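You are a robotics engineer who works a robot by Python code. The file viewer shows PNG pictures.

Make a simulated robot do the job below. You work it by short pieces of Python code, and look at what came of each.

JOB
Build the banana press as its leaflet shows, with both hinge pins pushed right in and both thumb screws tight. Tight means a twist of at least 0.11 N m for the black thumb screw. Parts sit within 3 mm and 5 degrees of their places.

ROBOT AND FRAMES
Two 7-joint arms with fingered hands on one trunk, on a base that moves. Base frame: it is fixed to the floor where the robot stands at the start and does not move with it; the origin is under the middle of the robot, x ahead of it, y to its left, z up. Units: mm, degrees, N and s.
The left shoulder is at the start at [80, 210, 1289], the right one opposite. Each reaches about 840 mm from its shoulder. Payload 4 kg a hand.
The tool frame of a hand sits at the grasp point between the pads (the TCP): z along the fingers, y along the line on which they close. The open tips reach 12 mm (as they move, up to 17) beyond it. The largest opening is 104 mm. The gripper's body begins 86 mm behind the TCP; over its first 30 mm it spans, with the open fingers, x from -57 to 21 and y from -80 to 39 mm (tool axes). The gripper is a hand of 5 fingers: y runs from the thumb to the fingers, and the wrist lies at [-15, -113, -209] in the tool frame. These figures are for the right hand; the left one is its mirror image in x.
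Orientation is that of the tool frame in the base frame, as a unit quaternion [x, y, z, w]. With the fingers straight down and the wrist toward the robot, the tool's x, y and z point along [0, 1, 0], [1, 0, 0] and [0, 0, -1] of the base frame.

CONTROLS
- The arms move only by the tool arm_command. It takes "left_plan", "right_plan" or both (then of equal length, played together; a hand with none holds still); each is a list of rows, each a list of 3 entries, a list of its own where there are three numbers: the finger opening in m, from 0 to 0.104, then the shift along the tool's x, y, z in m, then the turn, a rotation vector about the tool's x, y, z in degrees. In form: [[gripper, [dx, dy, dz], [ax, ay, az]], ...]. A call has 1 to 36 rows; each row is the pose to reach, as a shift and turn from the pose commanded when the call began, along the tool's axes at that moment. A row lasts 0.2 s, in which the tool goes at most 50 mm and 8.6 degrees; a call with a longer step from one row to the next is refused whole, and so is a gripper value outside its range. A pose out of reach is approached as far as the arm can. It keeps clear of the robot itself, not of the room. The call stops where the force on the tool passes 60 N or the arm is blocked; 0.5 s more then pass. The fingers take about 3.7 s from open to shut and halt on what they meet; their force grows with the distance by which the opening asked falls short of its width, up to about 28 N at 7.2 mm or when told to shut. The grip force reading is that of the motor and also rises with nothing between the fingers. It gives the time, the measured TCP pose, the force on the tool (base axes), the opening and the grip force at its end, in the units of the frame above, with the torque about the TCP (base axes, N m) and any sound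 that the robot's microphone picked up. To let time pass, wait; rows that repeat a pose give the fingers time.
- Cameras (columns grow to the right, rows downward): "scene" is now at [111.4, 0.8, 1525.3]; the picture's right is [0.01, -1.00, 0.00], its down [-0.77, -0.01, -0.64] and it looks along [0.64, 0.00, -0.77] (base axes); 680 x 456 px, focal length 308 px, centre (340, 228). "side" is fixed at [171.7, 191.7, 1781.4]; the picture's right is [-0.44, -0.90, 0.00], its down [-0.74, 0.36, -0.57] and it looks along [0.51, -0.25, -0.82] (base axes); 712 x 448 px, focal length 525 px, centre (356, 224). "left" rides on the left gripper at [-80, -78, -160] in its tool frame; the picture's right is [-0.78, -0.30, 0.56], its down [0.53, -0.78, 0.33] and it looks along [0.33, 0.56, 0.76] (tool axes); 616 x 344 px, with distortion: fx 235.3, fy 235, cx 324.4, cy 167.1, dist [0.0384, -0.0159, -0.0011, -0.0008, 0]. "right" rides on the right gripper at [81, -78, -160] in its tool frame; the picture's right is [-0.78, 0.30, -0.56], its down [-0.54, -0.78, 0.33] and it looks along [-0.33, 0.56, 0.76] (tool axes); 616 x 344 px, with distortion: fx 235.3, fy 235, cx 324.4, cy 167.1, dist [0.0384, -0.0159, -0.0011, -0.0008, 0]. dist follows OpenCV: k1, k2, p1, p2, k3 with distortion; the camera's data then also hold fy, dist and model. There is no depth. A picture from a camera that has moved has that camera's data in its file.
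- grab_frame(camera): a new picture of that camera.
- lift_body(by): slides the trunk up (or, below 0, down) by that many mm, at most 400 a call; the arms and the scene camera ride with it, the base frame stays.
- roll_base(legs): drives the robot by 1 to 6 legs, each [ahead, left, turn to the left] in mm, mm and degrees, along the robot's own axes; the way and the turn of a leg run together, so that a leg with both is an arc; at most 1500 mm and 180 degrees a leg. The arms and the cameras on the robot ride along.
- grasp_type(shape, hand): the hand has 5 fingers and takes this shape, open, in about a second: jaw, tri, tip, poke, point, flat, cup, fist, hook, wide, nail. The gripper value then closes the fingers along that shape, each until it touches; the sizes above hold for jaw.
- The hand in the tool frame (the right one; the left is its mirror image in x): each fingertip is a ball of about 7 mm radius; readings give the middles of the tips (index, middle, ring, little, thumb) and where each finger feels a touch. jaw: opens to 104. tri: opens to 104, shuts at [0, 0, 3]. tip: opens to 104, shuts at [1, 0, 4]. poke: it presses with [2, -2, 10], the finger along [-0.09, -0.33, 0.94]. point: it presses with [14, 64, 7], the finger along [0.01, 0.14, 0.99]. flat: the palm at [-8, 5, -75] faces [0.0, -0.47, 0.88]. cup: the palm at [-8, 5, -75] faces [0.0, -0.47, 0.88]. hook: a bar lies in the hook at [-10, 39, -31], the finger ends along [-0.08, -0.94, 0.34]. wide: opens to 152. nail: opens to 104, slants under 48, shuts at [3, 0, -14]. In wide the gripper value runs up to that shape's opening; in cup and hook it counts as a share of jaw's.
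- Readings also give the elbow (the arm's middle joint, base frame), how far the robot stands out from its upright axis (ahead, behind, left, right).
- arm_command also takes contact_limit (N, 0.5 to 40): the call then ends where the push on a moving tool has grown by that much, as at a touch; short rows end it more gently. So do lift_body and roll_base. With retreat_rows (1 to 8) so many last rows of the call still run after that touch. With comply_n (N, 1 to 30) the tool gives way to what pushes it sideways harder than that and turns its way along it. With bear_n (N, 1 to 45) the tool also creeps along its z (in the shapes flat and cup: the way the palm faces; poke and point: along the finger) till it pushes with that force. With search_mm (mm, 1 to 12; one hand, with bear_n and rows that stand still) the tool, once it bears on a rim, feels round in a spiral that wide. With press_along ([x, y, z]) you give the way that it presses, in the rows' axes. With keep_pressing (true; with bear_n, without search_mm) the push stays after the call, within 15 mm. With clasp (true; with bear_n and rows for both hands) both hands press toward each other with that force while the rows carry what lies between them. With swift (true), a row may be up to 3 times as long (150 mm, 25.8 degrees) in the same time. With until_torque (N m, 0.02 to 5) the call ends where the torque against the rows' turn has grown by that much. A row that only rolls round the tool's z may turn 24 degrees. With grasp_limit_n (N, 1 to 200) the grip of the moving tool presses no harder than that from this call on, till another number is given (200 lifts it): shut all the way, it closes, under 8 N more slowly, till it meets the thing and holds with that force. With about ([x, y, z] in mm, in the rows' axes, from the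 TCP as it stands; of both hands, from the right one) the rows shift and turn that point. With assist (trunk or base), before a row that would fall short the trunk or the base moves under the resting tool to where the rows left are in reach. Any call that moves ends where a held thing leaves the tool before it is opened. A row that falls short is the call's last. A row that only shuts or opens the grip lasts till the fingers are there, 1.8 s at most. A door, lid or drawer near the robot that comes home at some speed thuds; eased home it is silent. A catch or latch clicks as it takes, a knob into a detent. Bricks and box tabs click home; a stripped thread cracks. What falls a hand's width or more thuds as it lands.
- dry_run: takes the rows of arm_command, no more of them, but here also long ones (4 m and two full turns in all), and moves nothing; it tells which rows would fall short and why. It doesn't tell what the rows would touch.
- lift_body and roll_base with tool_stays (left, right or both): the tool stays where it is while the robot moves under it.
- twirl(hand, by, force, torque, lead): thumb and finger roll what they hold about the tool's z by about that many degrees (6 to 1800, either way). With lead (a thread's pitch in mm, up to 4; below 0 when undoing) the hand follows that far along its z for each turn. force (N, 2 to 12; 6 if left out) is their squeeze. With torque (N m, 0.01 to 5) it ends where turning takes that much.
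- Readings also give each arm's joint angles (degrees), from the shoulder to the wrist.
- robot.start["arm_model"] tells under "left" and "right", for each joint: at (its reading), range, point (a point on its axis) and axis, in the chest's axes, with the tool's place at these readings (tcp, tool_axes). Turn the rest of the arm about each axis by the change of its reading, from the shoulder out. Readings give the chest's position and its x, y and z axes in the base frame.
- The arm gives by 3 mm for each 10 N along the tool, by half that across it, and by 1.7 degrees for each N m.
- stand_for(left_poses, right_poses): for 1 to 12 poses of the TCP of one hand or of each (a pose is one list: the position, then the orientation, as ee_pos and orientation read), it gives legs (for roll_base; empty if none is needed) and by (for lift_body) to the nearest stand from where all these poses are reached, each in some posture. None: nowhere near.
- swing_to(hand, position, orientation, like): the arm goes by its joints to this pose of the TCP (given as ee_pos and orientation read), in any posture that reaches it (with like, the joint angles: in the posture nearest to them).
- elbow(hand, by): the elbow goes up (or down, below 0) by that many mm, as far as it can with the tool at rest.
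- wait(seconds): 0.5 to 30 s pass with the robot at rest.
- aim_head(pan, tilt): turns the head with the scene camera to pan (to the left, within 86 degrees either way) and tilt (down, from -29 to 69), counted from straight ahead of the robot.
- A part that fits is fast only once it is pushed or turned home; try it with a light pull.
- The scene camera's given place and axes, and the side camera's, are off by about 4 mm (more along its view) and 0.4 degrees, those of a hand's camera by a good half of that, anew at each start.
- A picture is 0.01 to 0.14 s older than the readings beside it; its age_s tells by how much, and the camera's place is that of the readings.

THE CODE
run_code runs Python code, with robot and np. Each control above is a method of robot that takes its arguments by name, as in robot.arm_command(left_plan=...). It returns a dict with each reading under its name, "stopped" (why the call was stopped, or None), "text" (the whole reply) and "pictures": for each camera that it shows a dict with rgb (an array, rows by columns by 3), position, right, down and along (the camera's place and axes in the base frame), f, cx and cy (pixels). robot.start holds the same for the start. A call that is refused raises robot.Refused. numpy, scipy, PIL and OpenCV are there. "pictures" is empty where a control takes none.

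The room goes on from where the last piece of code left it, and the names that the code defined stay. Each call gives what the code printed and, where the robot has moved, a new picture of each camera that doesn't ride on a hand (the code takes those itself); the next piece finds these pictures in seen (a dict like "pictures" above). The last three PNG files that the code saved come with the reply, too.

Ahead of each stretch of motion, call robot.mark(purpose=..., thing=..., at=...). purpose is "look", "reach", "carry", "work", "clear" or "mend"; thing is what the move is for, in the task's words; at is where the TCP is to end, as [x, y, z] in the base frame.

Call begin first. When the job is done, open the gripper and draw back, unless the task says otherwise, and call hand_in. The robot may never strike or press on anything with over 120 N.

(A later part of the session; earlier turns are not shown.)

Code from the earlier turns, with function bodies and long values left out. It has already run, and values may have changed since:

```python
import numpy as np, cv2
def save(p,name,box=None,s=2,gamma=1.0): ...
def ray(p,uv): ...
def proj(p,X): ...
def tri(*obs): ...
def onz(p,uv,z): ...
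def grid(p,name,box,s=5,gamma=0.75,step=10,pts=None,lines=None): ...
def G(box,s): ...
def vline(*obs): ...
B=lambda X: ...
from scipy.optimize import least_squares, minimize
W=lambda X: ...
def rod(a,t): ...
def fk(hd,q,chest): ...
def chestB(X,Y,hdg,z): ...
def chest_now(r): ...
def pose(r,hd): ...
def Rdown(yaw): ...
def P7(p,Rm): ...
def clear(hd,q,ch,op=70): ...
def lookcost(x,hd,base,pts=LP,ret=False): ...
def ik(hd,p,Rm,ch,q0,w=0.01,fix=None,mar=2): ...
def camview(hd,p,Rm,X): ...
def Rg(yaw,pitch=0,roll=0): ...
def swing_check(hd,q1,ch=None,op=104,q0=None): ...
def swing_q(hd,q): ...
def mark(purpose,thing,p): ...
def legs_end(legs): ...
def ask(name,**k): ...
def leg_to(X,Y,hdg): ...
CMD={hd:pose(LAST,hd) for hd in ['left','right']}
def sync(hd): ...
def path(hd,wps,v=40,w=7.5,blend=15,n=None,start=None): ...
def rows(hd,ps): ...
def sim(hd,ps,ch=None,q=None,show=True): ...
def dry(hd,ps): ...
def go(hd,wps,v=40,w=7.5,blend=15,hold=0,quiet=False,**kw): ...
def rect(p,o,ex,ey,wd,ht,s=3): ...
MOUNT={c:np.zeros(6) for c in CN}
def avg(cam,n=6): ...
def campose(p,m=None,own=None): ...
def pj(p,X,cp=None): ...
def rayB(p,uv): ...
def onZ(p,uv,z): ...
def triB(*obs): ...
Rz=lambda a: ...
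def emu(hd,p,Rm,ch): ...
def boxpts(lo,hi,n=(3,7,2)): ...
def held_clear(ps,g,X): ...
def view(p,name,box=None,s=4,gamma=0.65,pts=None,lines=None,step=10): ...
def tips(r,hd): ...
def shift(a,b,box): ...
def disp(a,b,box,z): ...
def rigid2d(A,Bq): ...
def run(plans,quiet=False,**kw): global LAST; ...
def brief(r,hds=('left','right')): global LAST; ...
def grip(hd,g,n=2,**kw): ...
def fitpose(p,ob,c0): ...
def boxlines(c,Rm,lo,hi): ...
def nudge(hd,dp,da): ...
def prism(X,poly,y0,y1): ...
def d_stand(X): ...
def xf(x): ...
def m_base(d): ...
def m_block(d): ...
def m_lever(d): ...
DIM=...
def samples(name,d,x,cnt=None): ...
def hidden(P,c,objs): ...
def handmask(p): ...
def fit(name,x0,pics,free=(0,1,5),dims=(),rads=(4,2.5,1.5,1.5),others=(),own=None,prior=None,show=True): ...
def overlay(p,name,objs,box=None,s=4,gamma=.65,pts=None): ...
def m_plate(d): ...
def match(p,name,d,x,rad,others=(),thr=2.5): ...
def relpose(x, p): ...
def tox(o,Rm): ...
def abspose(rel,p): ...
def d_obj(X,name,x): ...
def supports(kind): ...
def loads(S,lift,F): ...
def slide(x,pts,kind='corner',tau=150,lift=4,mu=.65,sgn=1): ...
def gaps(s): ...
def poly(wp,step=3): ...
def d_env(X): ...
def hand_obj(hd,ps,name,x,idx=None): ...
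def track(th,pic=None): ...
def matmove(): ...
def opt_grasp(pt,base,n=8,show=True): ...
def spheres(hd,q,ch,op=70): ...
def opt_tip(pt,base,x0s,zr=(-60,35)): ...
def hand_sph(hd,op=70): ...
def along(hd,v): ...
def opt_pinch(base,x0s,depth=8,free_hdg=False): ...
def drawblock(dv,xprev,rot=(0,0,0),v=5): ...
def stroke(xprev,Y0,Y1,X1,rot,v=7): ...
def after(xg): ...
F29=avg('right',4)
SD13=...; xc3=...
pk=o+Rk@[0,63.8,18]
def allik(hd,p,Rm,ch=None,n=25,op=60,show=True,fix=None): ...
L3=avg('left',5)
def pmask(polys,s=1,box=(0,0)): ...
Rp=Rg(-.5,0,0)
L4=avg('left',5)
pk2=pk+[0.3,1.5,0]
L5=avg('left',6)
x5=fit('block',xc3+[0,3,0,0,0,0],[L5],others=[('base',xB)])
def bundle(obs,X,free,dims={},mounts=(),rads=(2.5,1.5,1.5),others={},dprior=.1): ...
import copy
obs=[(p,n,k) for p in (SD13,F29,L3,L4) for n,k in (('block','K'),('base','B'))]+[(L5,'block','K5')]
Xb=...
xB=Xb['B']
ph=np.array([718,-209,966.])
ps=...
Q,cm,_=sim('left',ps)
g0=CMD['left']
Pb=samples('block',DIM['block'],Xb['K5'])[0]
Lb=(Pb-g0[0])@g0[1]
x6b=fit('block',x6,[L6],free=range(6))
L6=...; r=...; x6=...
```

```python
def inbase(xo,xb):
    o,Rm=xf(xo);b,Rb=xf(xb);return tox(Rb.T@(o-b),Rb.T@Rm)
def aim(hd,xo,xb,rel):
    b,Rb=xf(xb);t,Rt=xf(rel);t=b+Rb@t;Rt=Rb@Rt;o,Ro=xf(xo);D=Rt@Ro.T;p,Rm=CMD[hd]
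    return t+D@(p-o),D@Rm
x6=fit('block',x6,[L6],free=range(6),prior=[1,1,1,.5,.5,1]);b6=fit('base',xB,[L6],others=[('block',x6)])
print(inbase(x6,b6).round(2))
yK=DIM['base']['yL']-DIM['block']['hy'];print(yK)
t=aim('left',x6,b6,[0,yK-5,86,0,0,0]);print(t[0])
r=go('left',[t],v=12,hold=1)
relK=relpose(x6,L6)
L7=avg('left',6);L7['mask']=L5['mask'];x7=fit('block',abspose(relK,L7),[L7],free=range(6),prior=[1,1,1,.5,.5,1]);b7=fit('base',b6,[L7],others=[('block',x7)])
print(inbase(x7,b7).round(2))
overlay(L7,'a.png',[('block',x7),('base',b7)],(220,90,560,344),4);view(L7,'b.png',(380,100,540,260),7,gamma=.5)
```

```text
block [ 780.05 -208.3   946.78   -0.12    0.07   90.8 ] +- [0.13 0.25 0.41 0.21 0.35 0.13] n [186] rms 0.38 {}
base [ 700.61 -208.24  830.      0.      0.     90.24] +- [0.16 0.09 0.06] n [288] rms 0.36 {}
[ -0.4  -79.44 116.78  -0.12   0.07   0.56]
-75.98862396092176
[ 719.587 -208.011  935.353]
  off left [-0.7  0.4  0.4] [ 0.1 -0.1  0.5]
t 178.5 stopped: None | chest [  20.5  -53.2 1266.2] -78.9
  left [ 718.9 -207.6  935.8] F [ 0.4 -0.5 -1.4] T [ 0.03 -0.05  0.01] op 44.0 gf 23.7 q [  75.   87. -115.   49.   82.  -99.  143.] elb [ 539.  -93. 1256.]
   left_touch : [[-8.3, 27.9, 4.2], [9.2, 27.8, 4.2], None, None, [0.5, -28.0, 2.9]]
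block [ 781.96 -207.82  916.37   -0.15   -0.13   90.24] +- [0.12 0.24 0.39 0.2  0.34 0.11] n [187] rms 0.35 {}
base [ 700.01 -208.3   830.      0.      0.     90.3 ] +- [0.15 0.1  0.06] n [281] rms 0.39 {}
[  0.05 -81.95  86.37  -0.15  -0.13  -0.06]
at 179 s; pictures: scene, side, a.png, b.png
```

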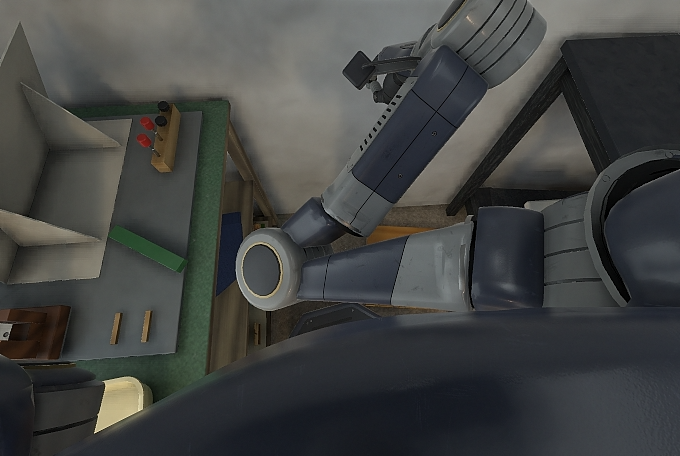

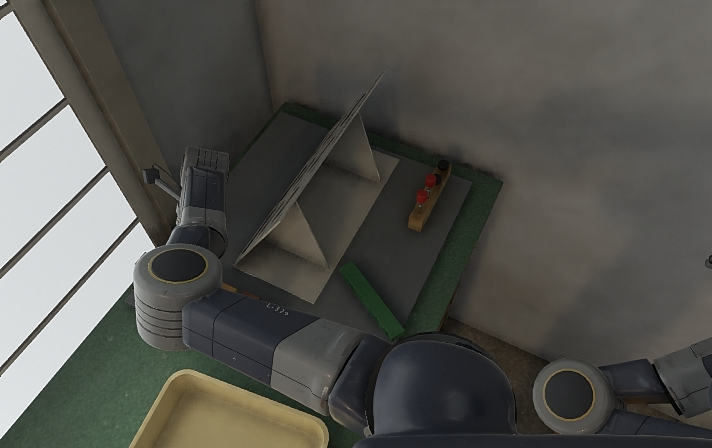

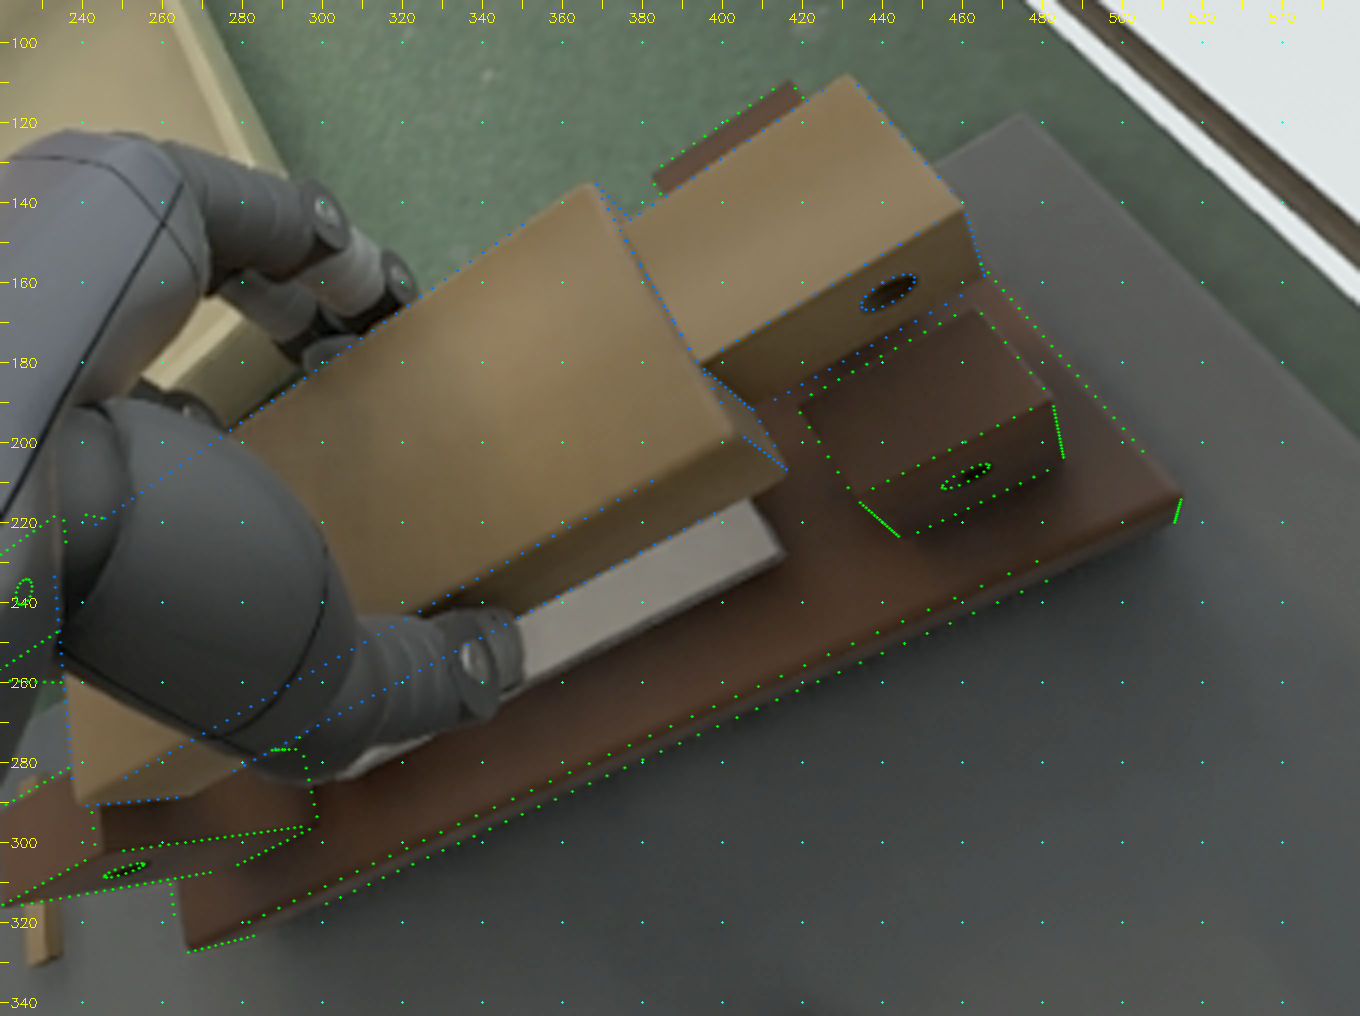

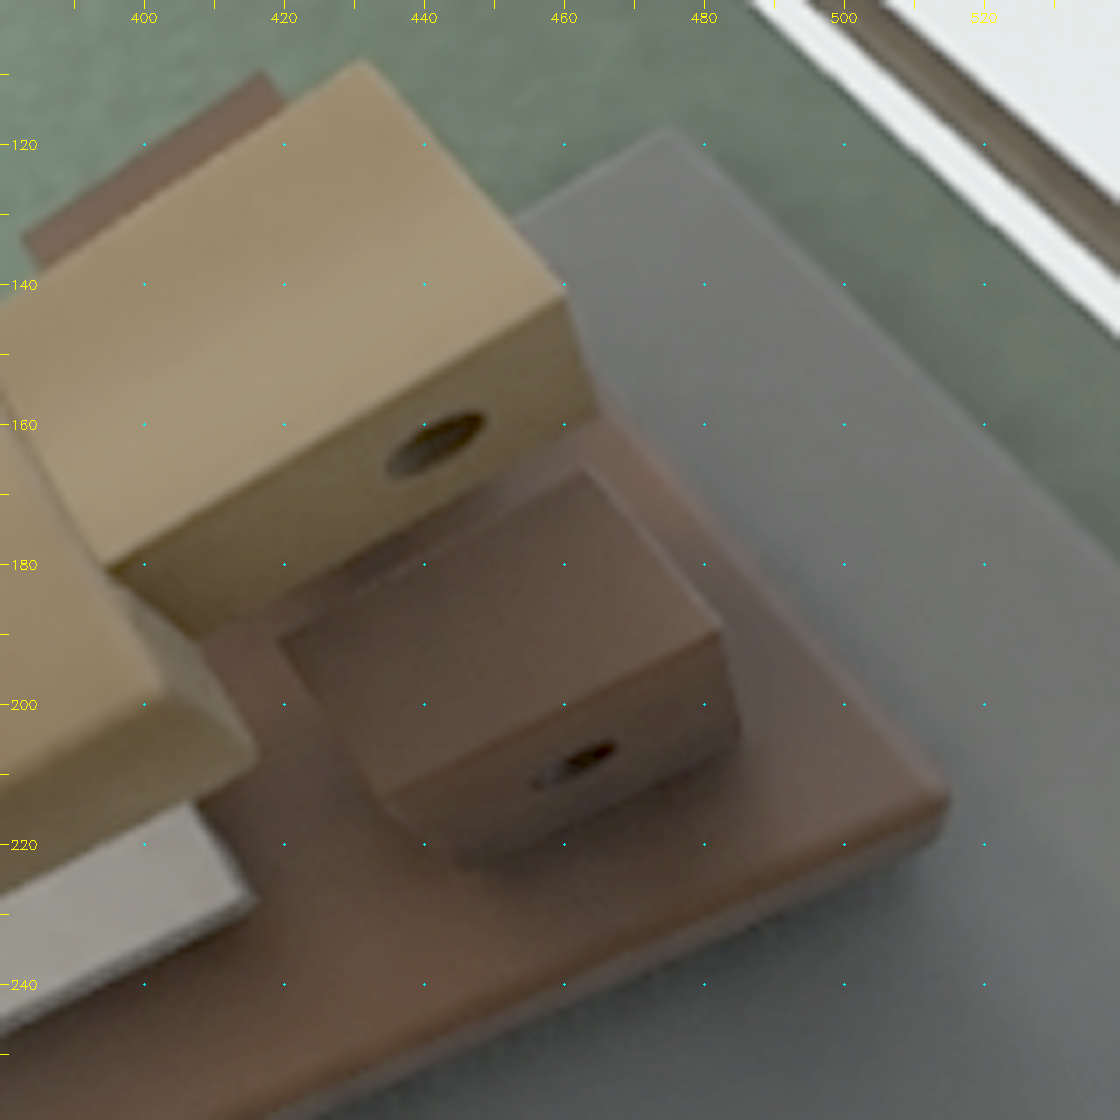

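```python
t=aim('left',x7,b7,[0,yK-4.5,46,0,0,0]);print(t[0])
r=go('left',[t],v=5,hold=1,contact_limit=4)
def meas_block(bprev):
    L=avg('left',6);L['mask']=L5['mask'];x=fit('block',abspose(relK,L),[L],free=range(6),prior=[1,1,1,.5,.5,1],others=[('base',bprev)],rads=(3,2,1.5));b=fit('base',bprev,[L],others=[('block',x)],rads=(3,2,1.5))
    print(inbase(x,b).round(2))
    overlay(L,'a.png',[('block',x),('base',b)],(180,70,560,344),3.5);view(L,'b.png',(360,65,520,235),6.5,gamma=.5);return L,x,b
L8,x8,b8=meas_block(b7)
```

```text
[ 718.174 -208.093  895.144]
  off left [-0.7  0.4 -1. ] [ 0.1 -0.2  0.4]
t 181.0 stopped: None | chest [  21.8  -53.7 1267.2] -78.9
  left [ 717.5 -207.7  894.1] F [-0.7  0.9 -1.9] T [0.02 0.02 0.06] op 44.0 gf 24.3 q [  73.   82. -117.   45.   81.  -95.  143.] elb [ 537. -103. 1232.]
   left_touch : [[-9.3, 28.6, 3.6], [9.6, 27.9, 4.7], None, None, [-1.6, -28.4, 3.1]]
block [ 779.78 -206.32  875.79   -0.71    0.19   90.65] +- [0.15 0.31 0.48 0.22 0.36 0.14] n [137] rms 0.36 {}
base [ 699.6  -207.26  830.      0.      0.     90.13] +- [0.08 0.08 0.05] n [332] rms 0.38 {}
[  0.76 -80.18  45.79  -0.71   0.19   0.52]
at 181 s; pictures: scene, side, a.png, b.png
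```

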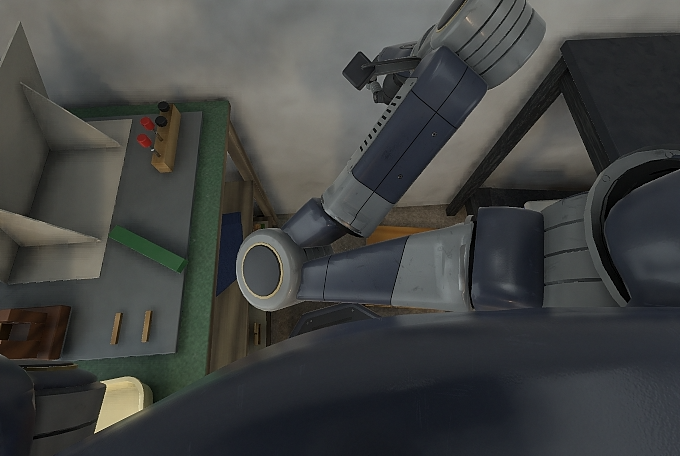

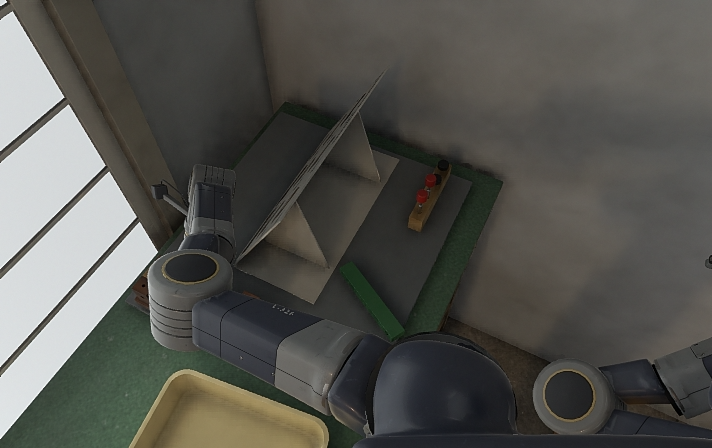

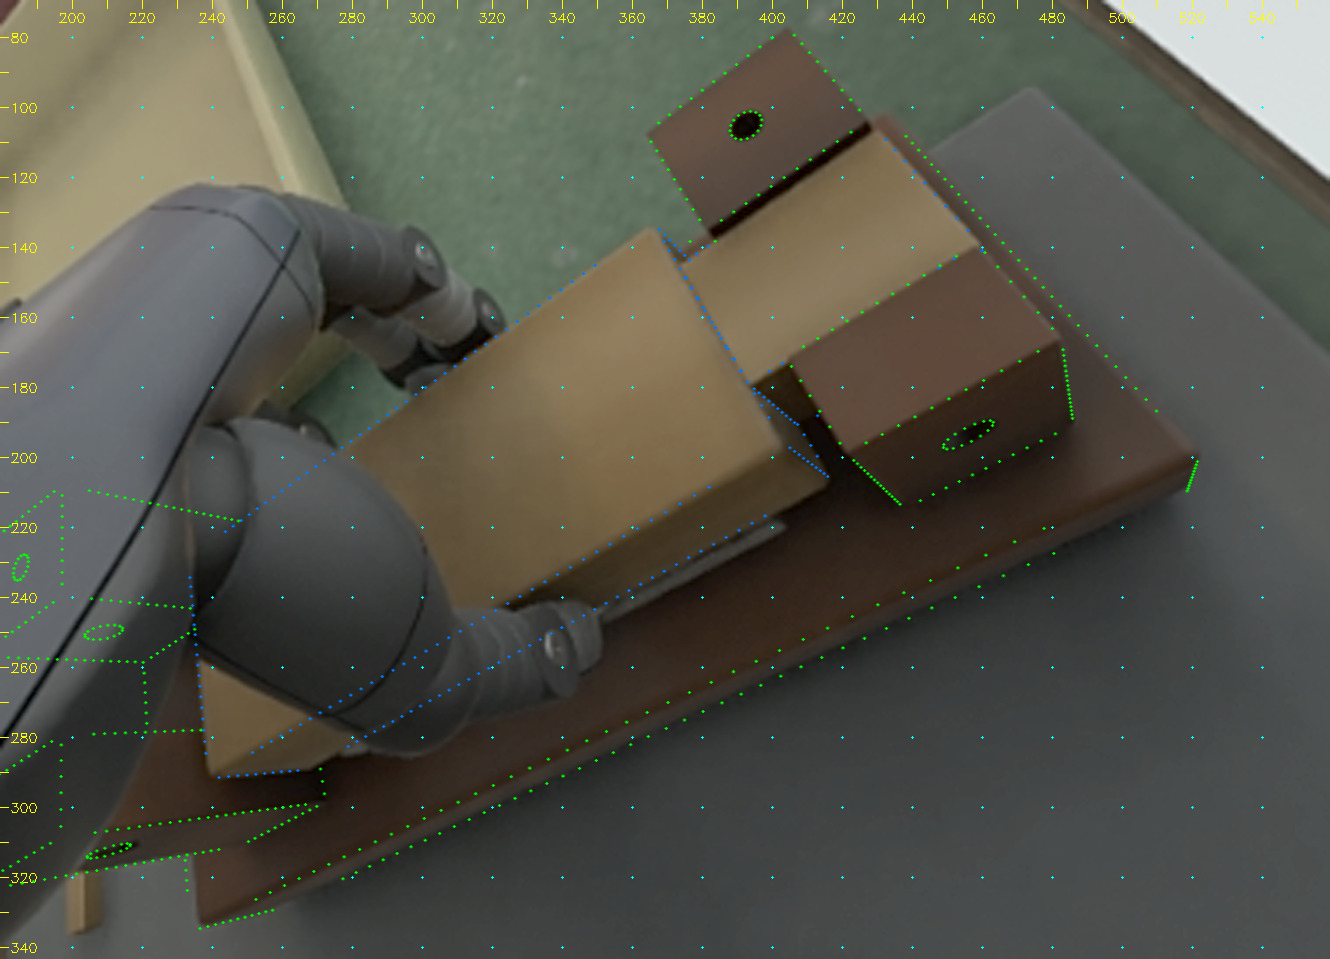

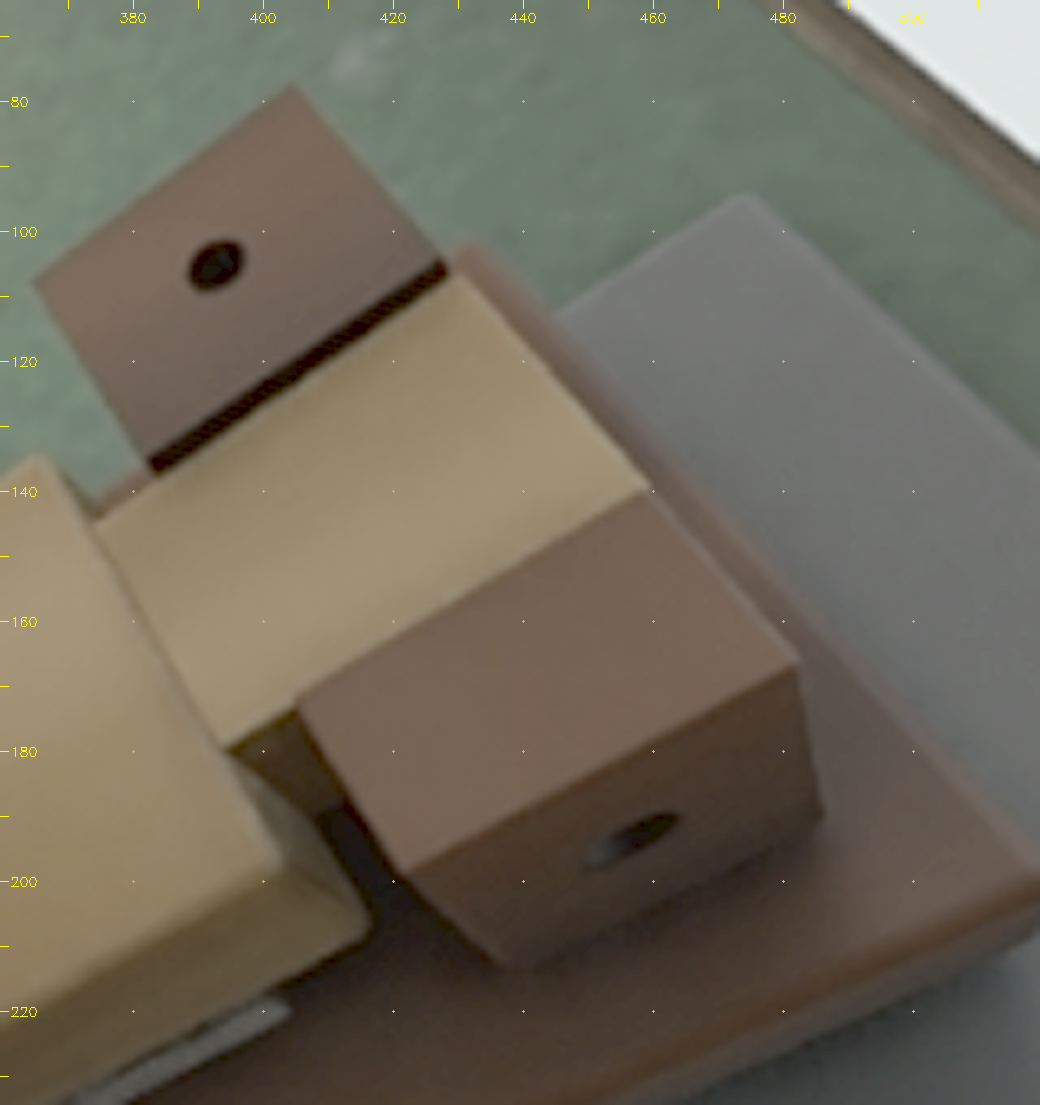

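```python
obs=[(p,n,k) for p in (SD13,F29,L3,L4) for n,k in (('block','K'),('base','B'))]+[(L5,'block','K5')]+[(L6,'block','K6'),(L6,'base','B'),(L7,'block','K7'),(L7,'base','B'),(L8,'block','K8'),(L8,'base','B')]
X0=dict(Xb);X0.update(K6=x6,K7=x7,K8=x8)
Xb=bundle(obs,X0,{'K':(0,1,5),'B':(0,1,5),'K5':(0,1,5),'K6':range(6),'K7':range(6),'K8':range(6)},{'block':['w','l','h','tw','tl','th','tb','hy','hz','r'],'base':['w','h','yL','tL','hL','hT','tT','g','xo','xi','pw','xs','rs','rh']},['left'],rads=(2,1.5),dprior=.3)
print(inbase(Xb['K8'],Xb['B']).round(2))
overlay(L8,'a.png',[('block',Xb['K8']),('base',Xb['B'])],(360,65,520,235),6.5,gamma=.5)
overlay(L7,'b.png',[('block',Xb['K7']),('base',Xb['B'])],(380,100,540,260),7,gamma=.5)
overlay(L8,'c.png',[('block',Xb['K8']),('base',Xb['B'])],(190,240,310,344),9,gamma=.4)
```

```text
n [259, 775, 97, 571, 271, 50, 202, 89, 179, 182, 283, 184, 288, 133, 320] rms 0.31
  K [ 810.31 -418.3   830.      0.      0.     -0.52] +- [0.57 0.5  0.12]
  B [ 699.72 -209.04  830.      0.      0.     90.22] +- [0.45 0.41 0.08]
  K5 [ 812.49 -417.9   830.      0.      0.      0.24] +- [0.87 0.84 0.17]
  K6 [ 779.74 -209.79  947.33   -0.26    0.99   90.56] +- [0.52 0.58 0.74 0.3  0.45 0.19]
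  K7 [ 782.06 -209.18  916.79   -0.22    0.57   90.04] +- [0.5  0.57 0.68 0.29 0.45 0.17]
  K8 [ 780.39 -208.88  876.82   -1.31    0.79   90.43] +- [0.48 0.63 0.8  0.34 0.55 0.19]
  {'bl.w': (27.73, 0.11), 'bl.l': (152.66, 0.4), 'bl.h': (30.46, 0.39), 'bl.tw': (14.99, 0.09), 'bl.tl': (43.05, 0.16), 'bl.th': (30.83, 0.43), 'bl.tb': (3.55, 0.53), 'bl.hy': (-29.06, 0.2), 'bl.hz': (17.19, 0.51), 'bl.r': (4.45, 0.15), 'ba.w': (49.33, 0.15), 'ba.h': (30.99, 0.47), 'ba.yL': (-105.47, 0.17), 'ba.tL': (81.21, 0.51), 'ba.hL': (58.71, 0.63), 'ba.hT': (83.31, 1.18), 'ba.tT': (104.54, 0.54), 'ba.g': (15.68, 0.11), 'ba.xo': (45.4, 0.17), 'ba.xi': (-35.0, 0.14), 'ba.pw': (16.89, 0.07), 'ba.xs': (31.09, 0.27), 'ba.rs': (3.01, 0.16), 'ba.rh': (4.47, 0.25)}
  left [3.67 0.32 2.49 0.06 0.19 0.05] +- [0.68 0.63 0.53 0.11 0.11 0.09]
[ -0.14 -80.67  46.82  -1.31   0.79   0.22]
at 181 s; pictures: a.png, b.png, c.png
```

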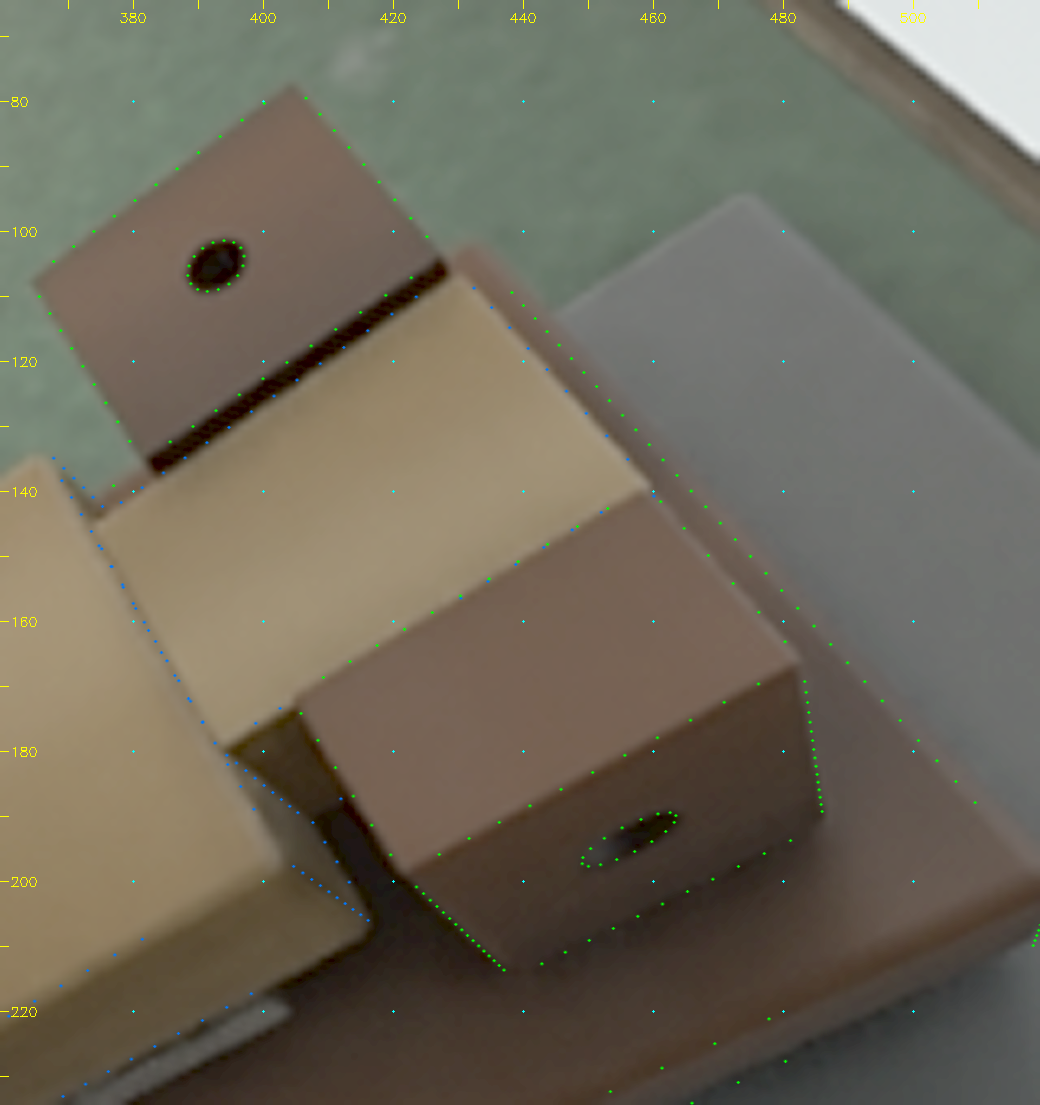

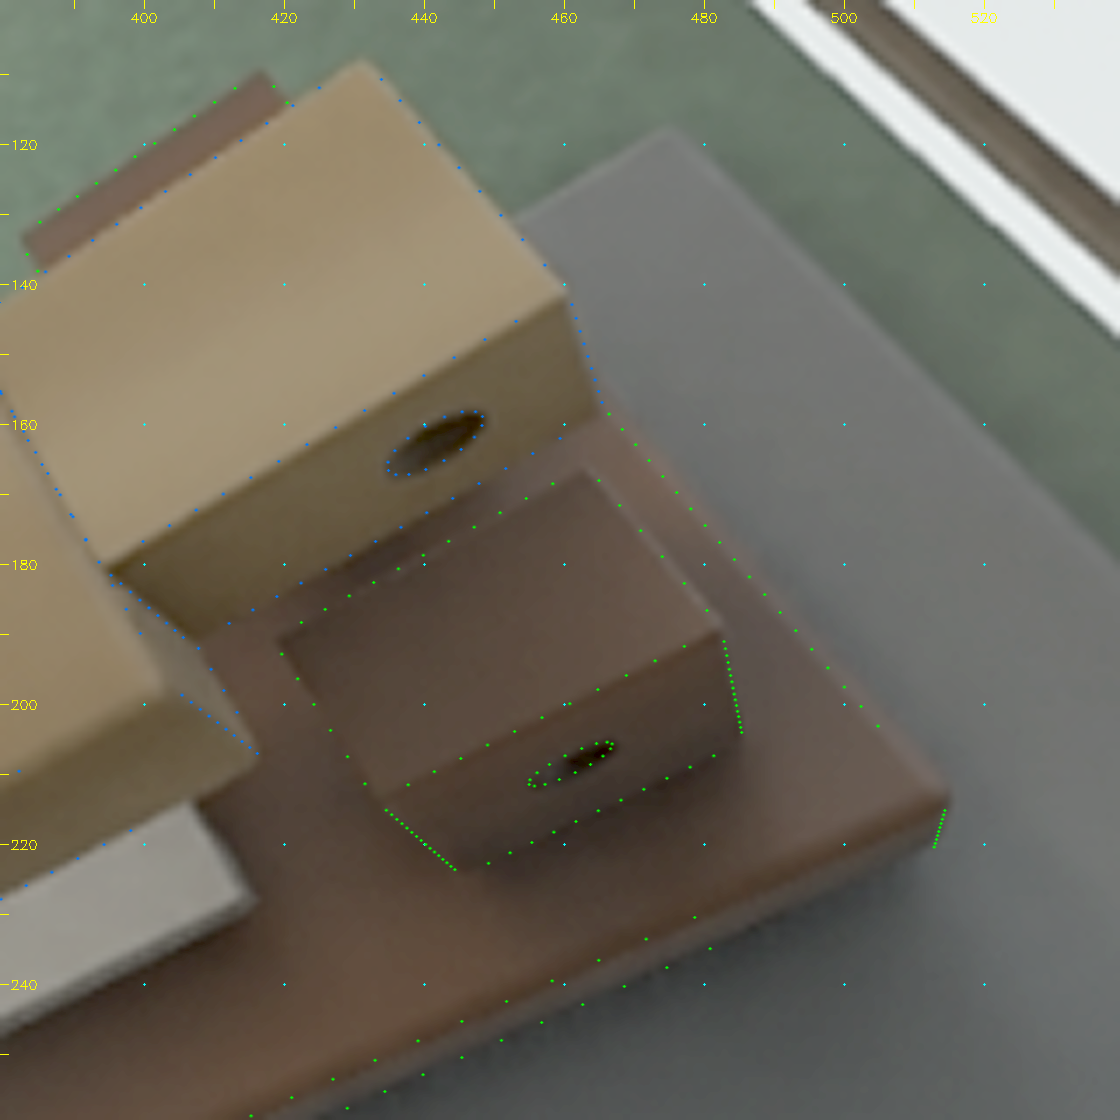

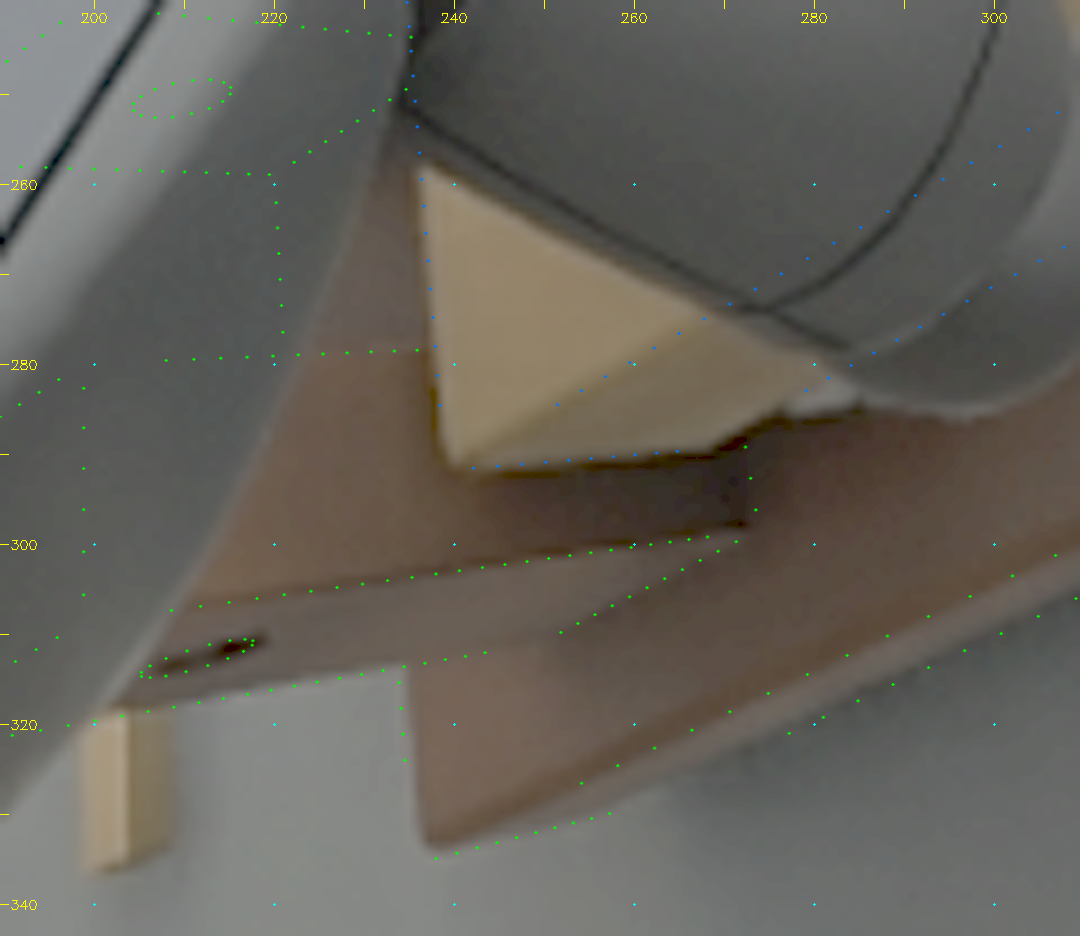

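```python
xB=Xb['B'];yK=DIM['base']['yL']-DIM['block']['hy']
xk=Xb['K8'].copy();xk[3]=-.8;xk[4]=.3;xk[2]-=.5
t1=aim('left',xk,xB,[-0.2,yK-.2,44,0,0,0]);t2=aim('left',xk,xB,[-0.2,yK-.2,40.3,0,0,0])
r=run({'left':[((CMD['left'][0]+t1[0])/2,t1[1],38),(*t1,38),((t1[0]+t2[0])/2,t1[1],38),(*t2,38),(*t2,38),(*t2,38)]},contact_limit=6)
relK=relpose(xk,L8)
L9,x9,b9=meas_block(xB);print(yK)
```

```text
off left [ 0.3 -0.7  0.1] [-0.1 -0.   0.3]
t 182.4 stopped: None | chest [  21.3  -53.4 1267.2] -78.9
  left [ 714.7 -208.7  890.1] F [-0.4  1.2 -0.3] T [-0.1  -0.03  0.1 ] op 44.1 gf 23.8 q [  73.   81. -117.   44.   81.  -95.  142.] elb [ 537. -104. 1232.]
   left_mean force : [ 0.01  0.57 -1.09]
   left_touch : [[-9.5, 27.7, 3.1], [9.2, 27.5, 4.2], None, None, [0.3, -27.6, 3.5]]
block [ 775.59 -208.96  871.99    0.22    0.24   90.2 ] +- [0.16 0.29 0.44 0.22 0.35 0.14] n [135] rms 0.34 {}
base [ 699.24 -209.12  830.      0.      0.     90.26] +- [0.07 0.08 0.04] n [338] rms 0.34 {}
[ -0.19 -76.35  41.99   0.22   0.24  -0.06]
-76.41425890519729
at 182 s; pictures: scene, side, a.png, b.png
```

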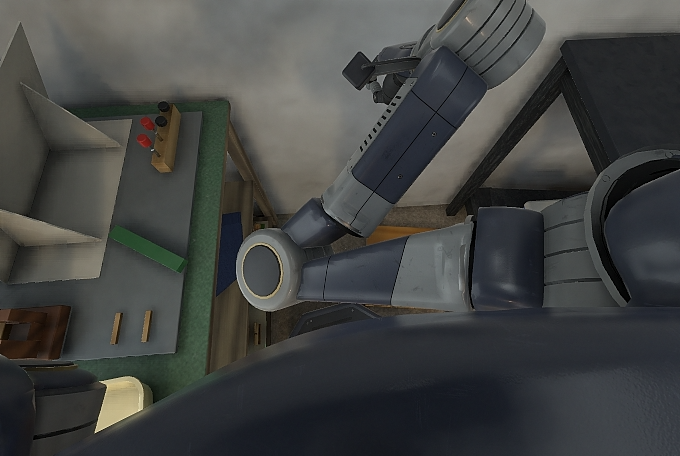

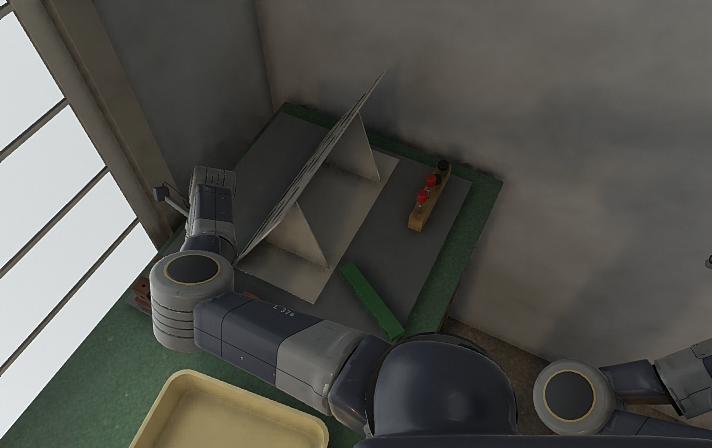

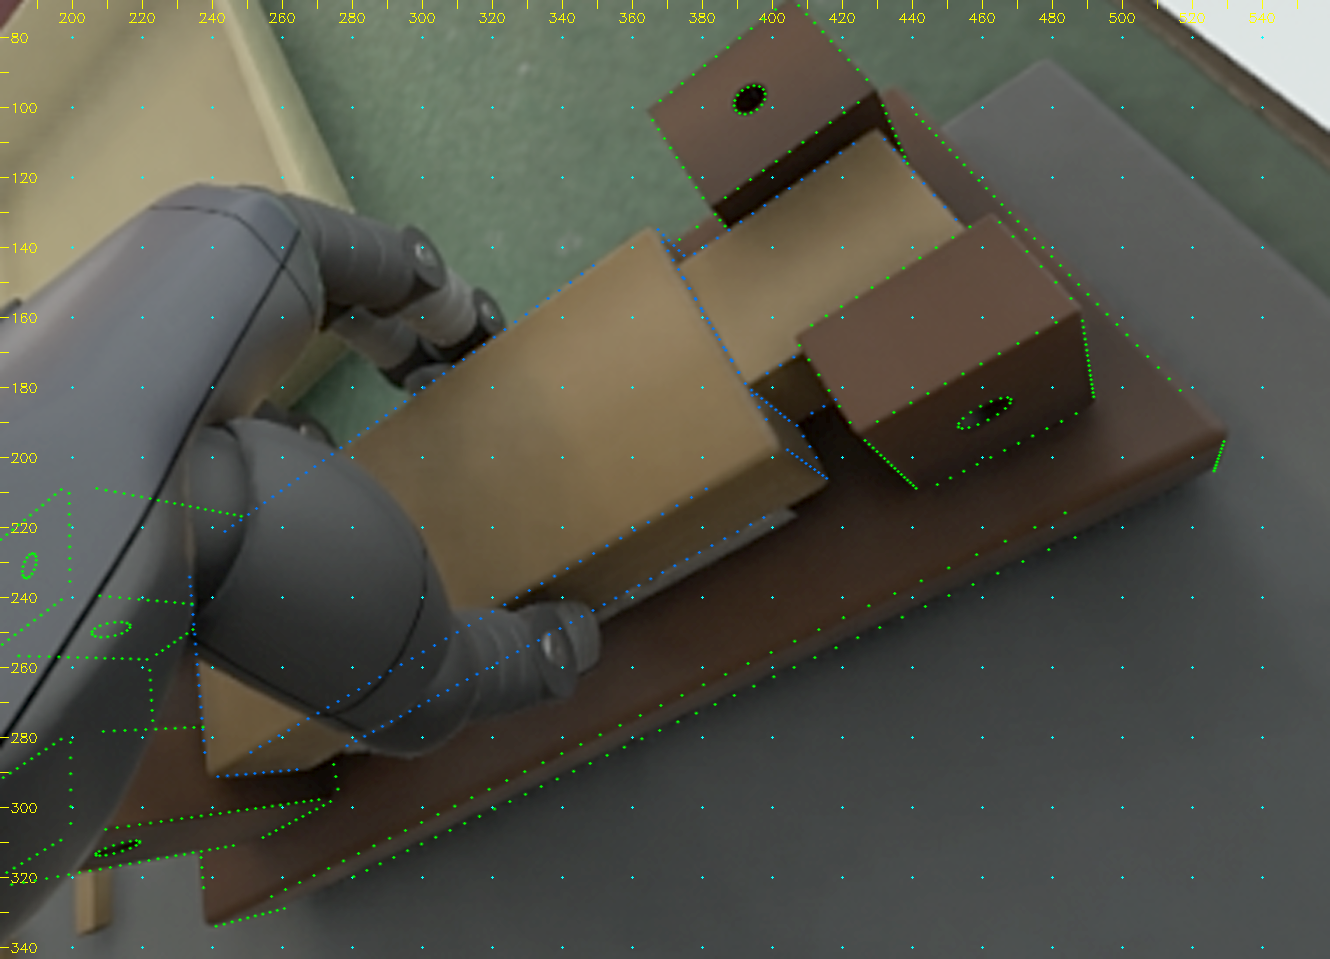

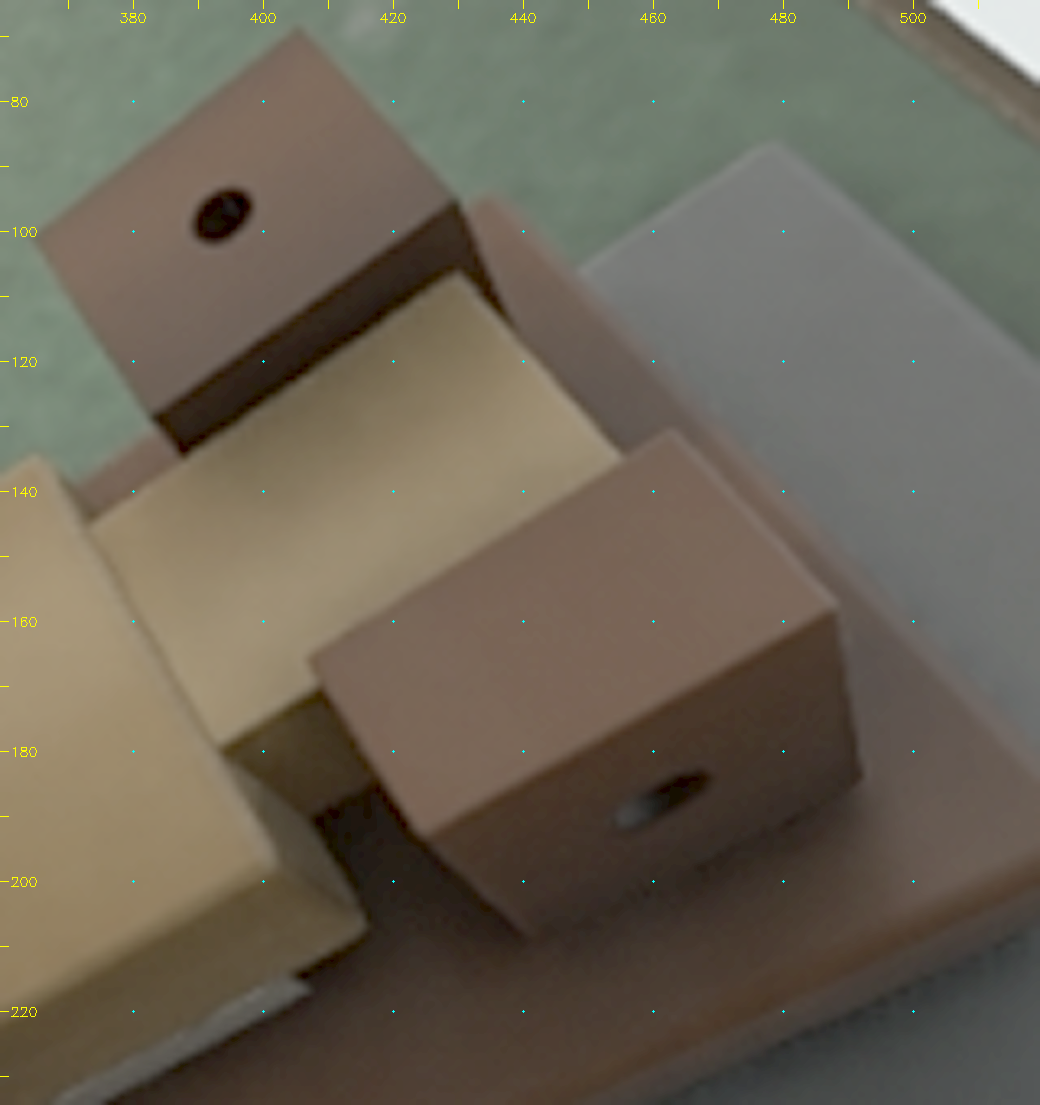

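```python
p,Rm=CMD['left'];p=p+[0,0.3,-1.0]
mark('clear','wooden block',p+[0,0,100])
r=run({'left':[(p,Rm,38),(p,Rm,38),(p,Rm,52),(p,Rm,72)]})
L10,x10,b10=meas_block(b9)
```

```text
off left [-1.3 -0.7 -0.1] [-0.1  0.1  0.2]
t 184.3 stopped: None | chest [  21.4  -53.8 1267.2] -78.9
  left [ 713.1 -208.5  888.9] F [-0.7 -0.2  0.1] T [ 0.    0.   -0.01] op 74.0 gf 0.1 q [  73.   81. -117.   44.   81.  -95.  142.] elb [ 537. -102. 1231.]
   left_mean force : [0.25 0.45 0.36]
block [ 775.14 -208.46  871.1     0.33    0.19   90.3 ] +- [0.15 0.31 0.44 0.21 0.35 0.14] n [135] rms 0.33 {}
base [ 698.81 -208.99  830.      0.      0.     90.24] +- [0.07 0.08 0.04] n [341] rms 0.32 {}
[  0.21 -76.33  41.1    0.33   0.19   0.05]
at 184 s; pictures: scene, side, a.png, b.png
```

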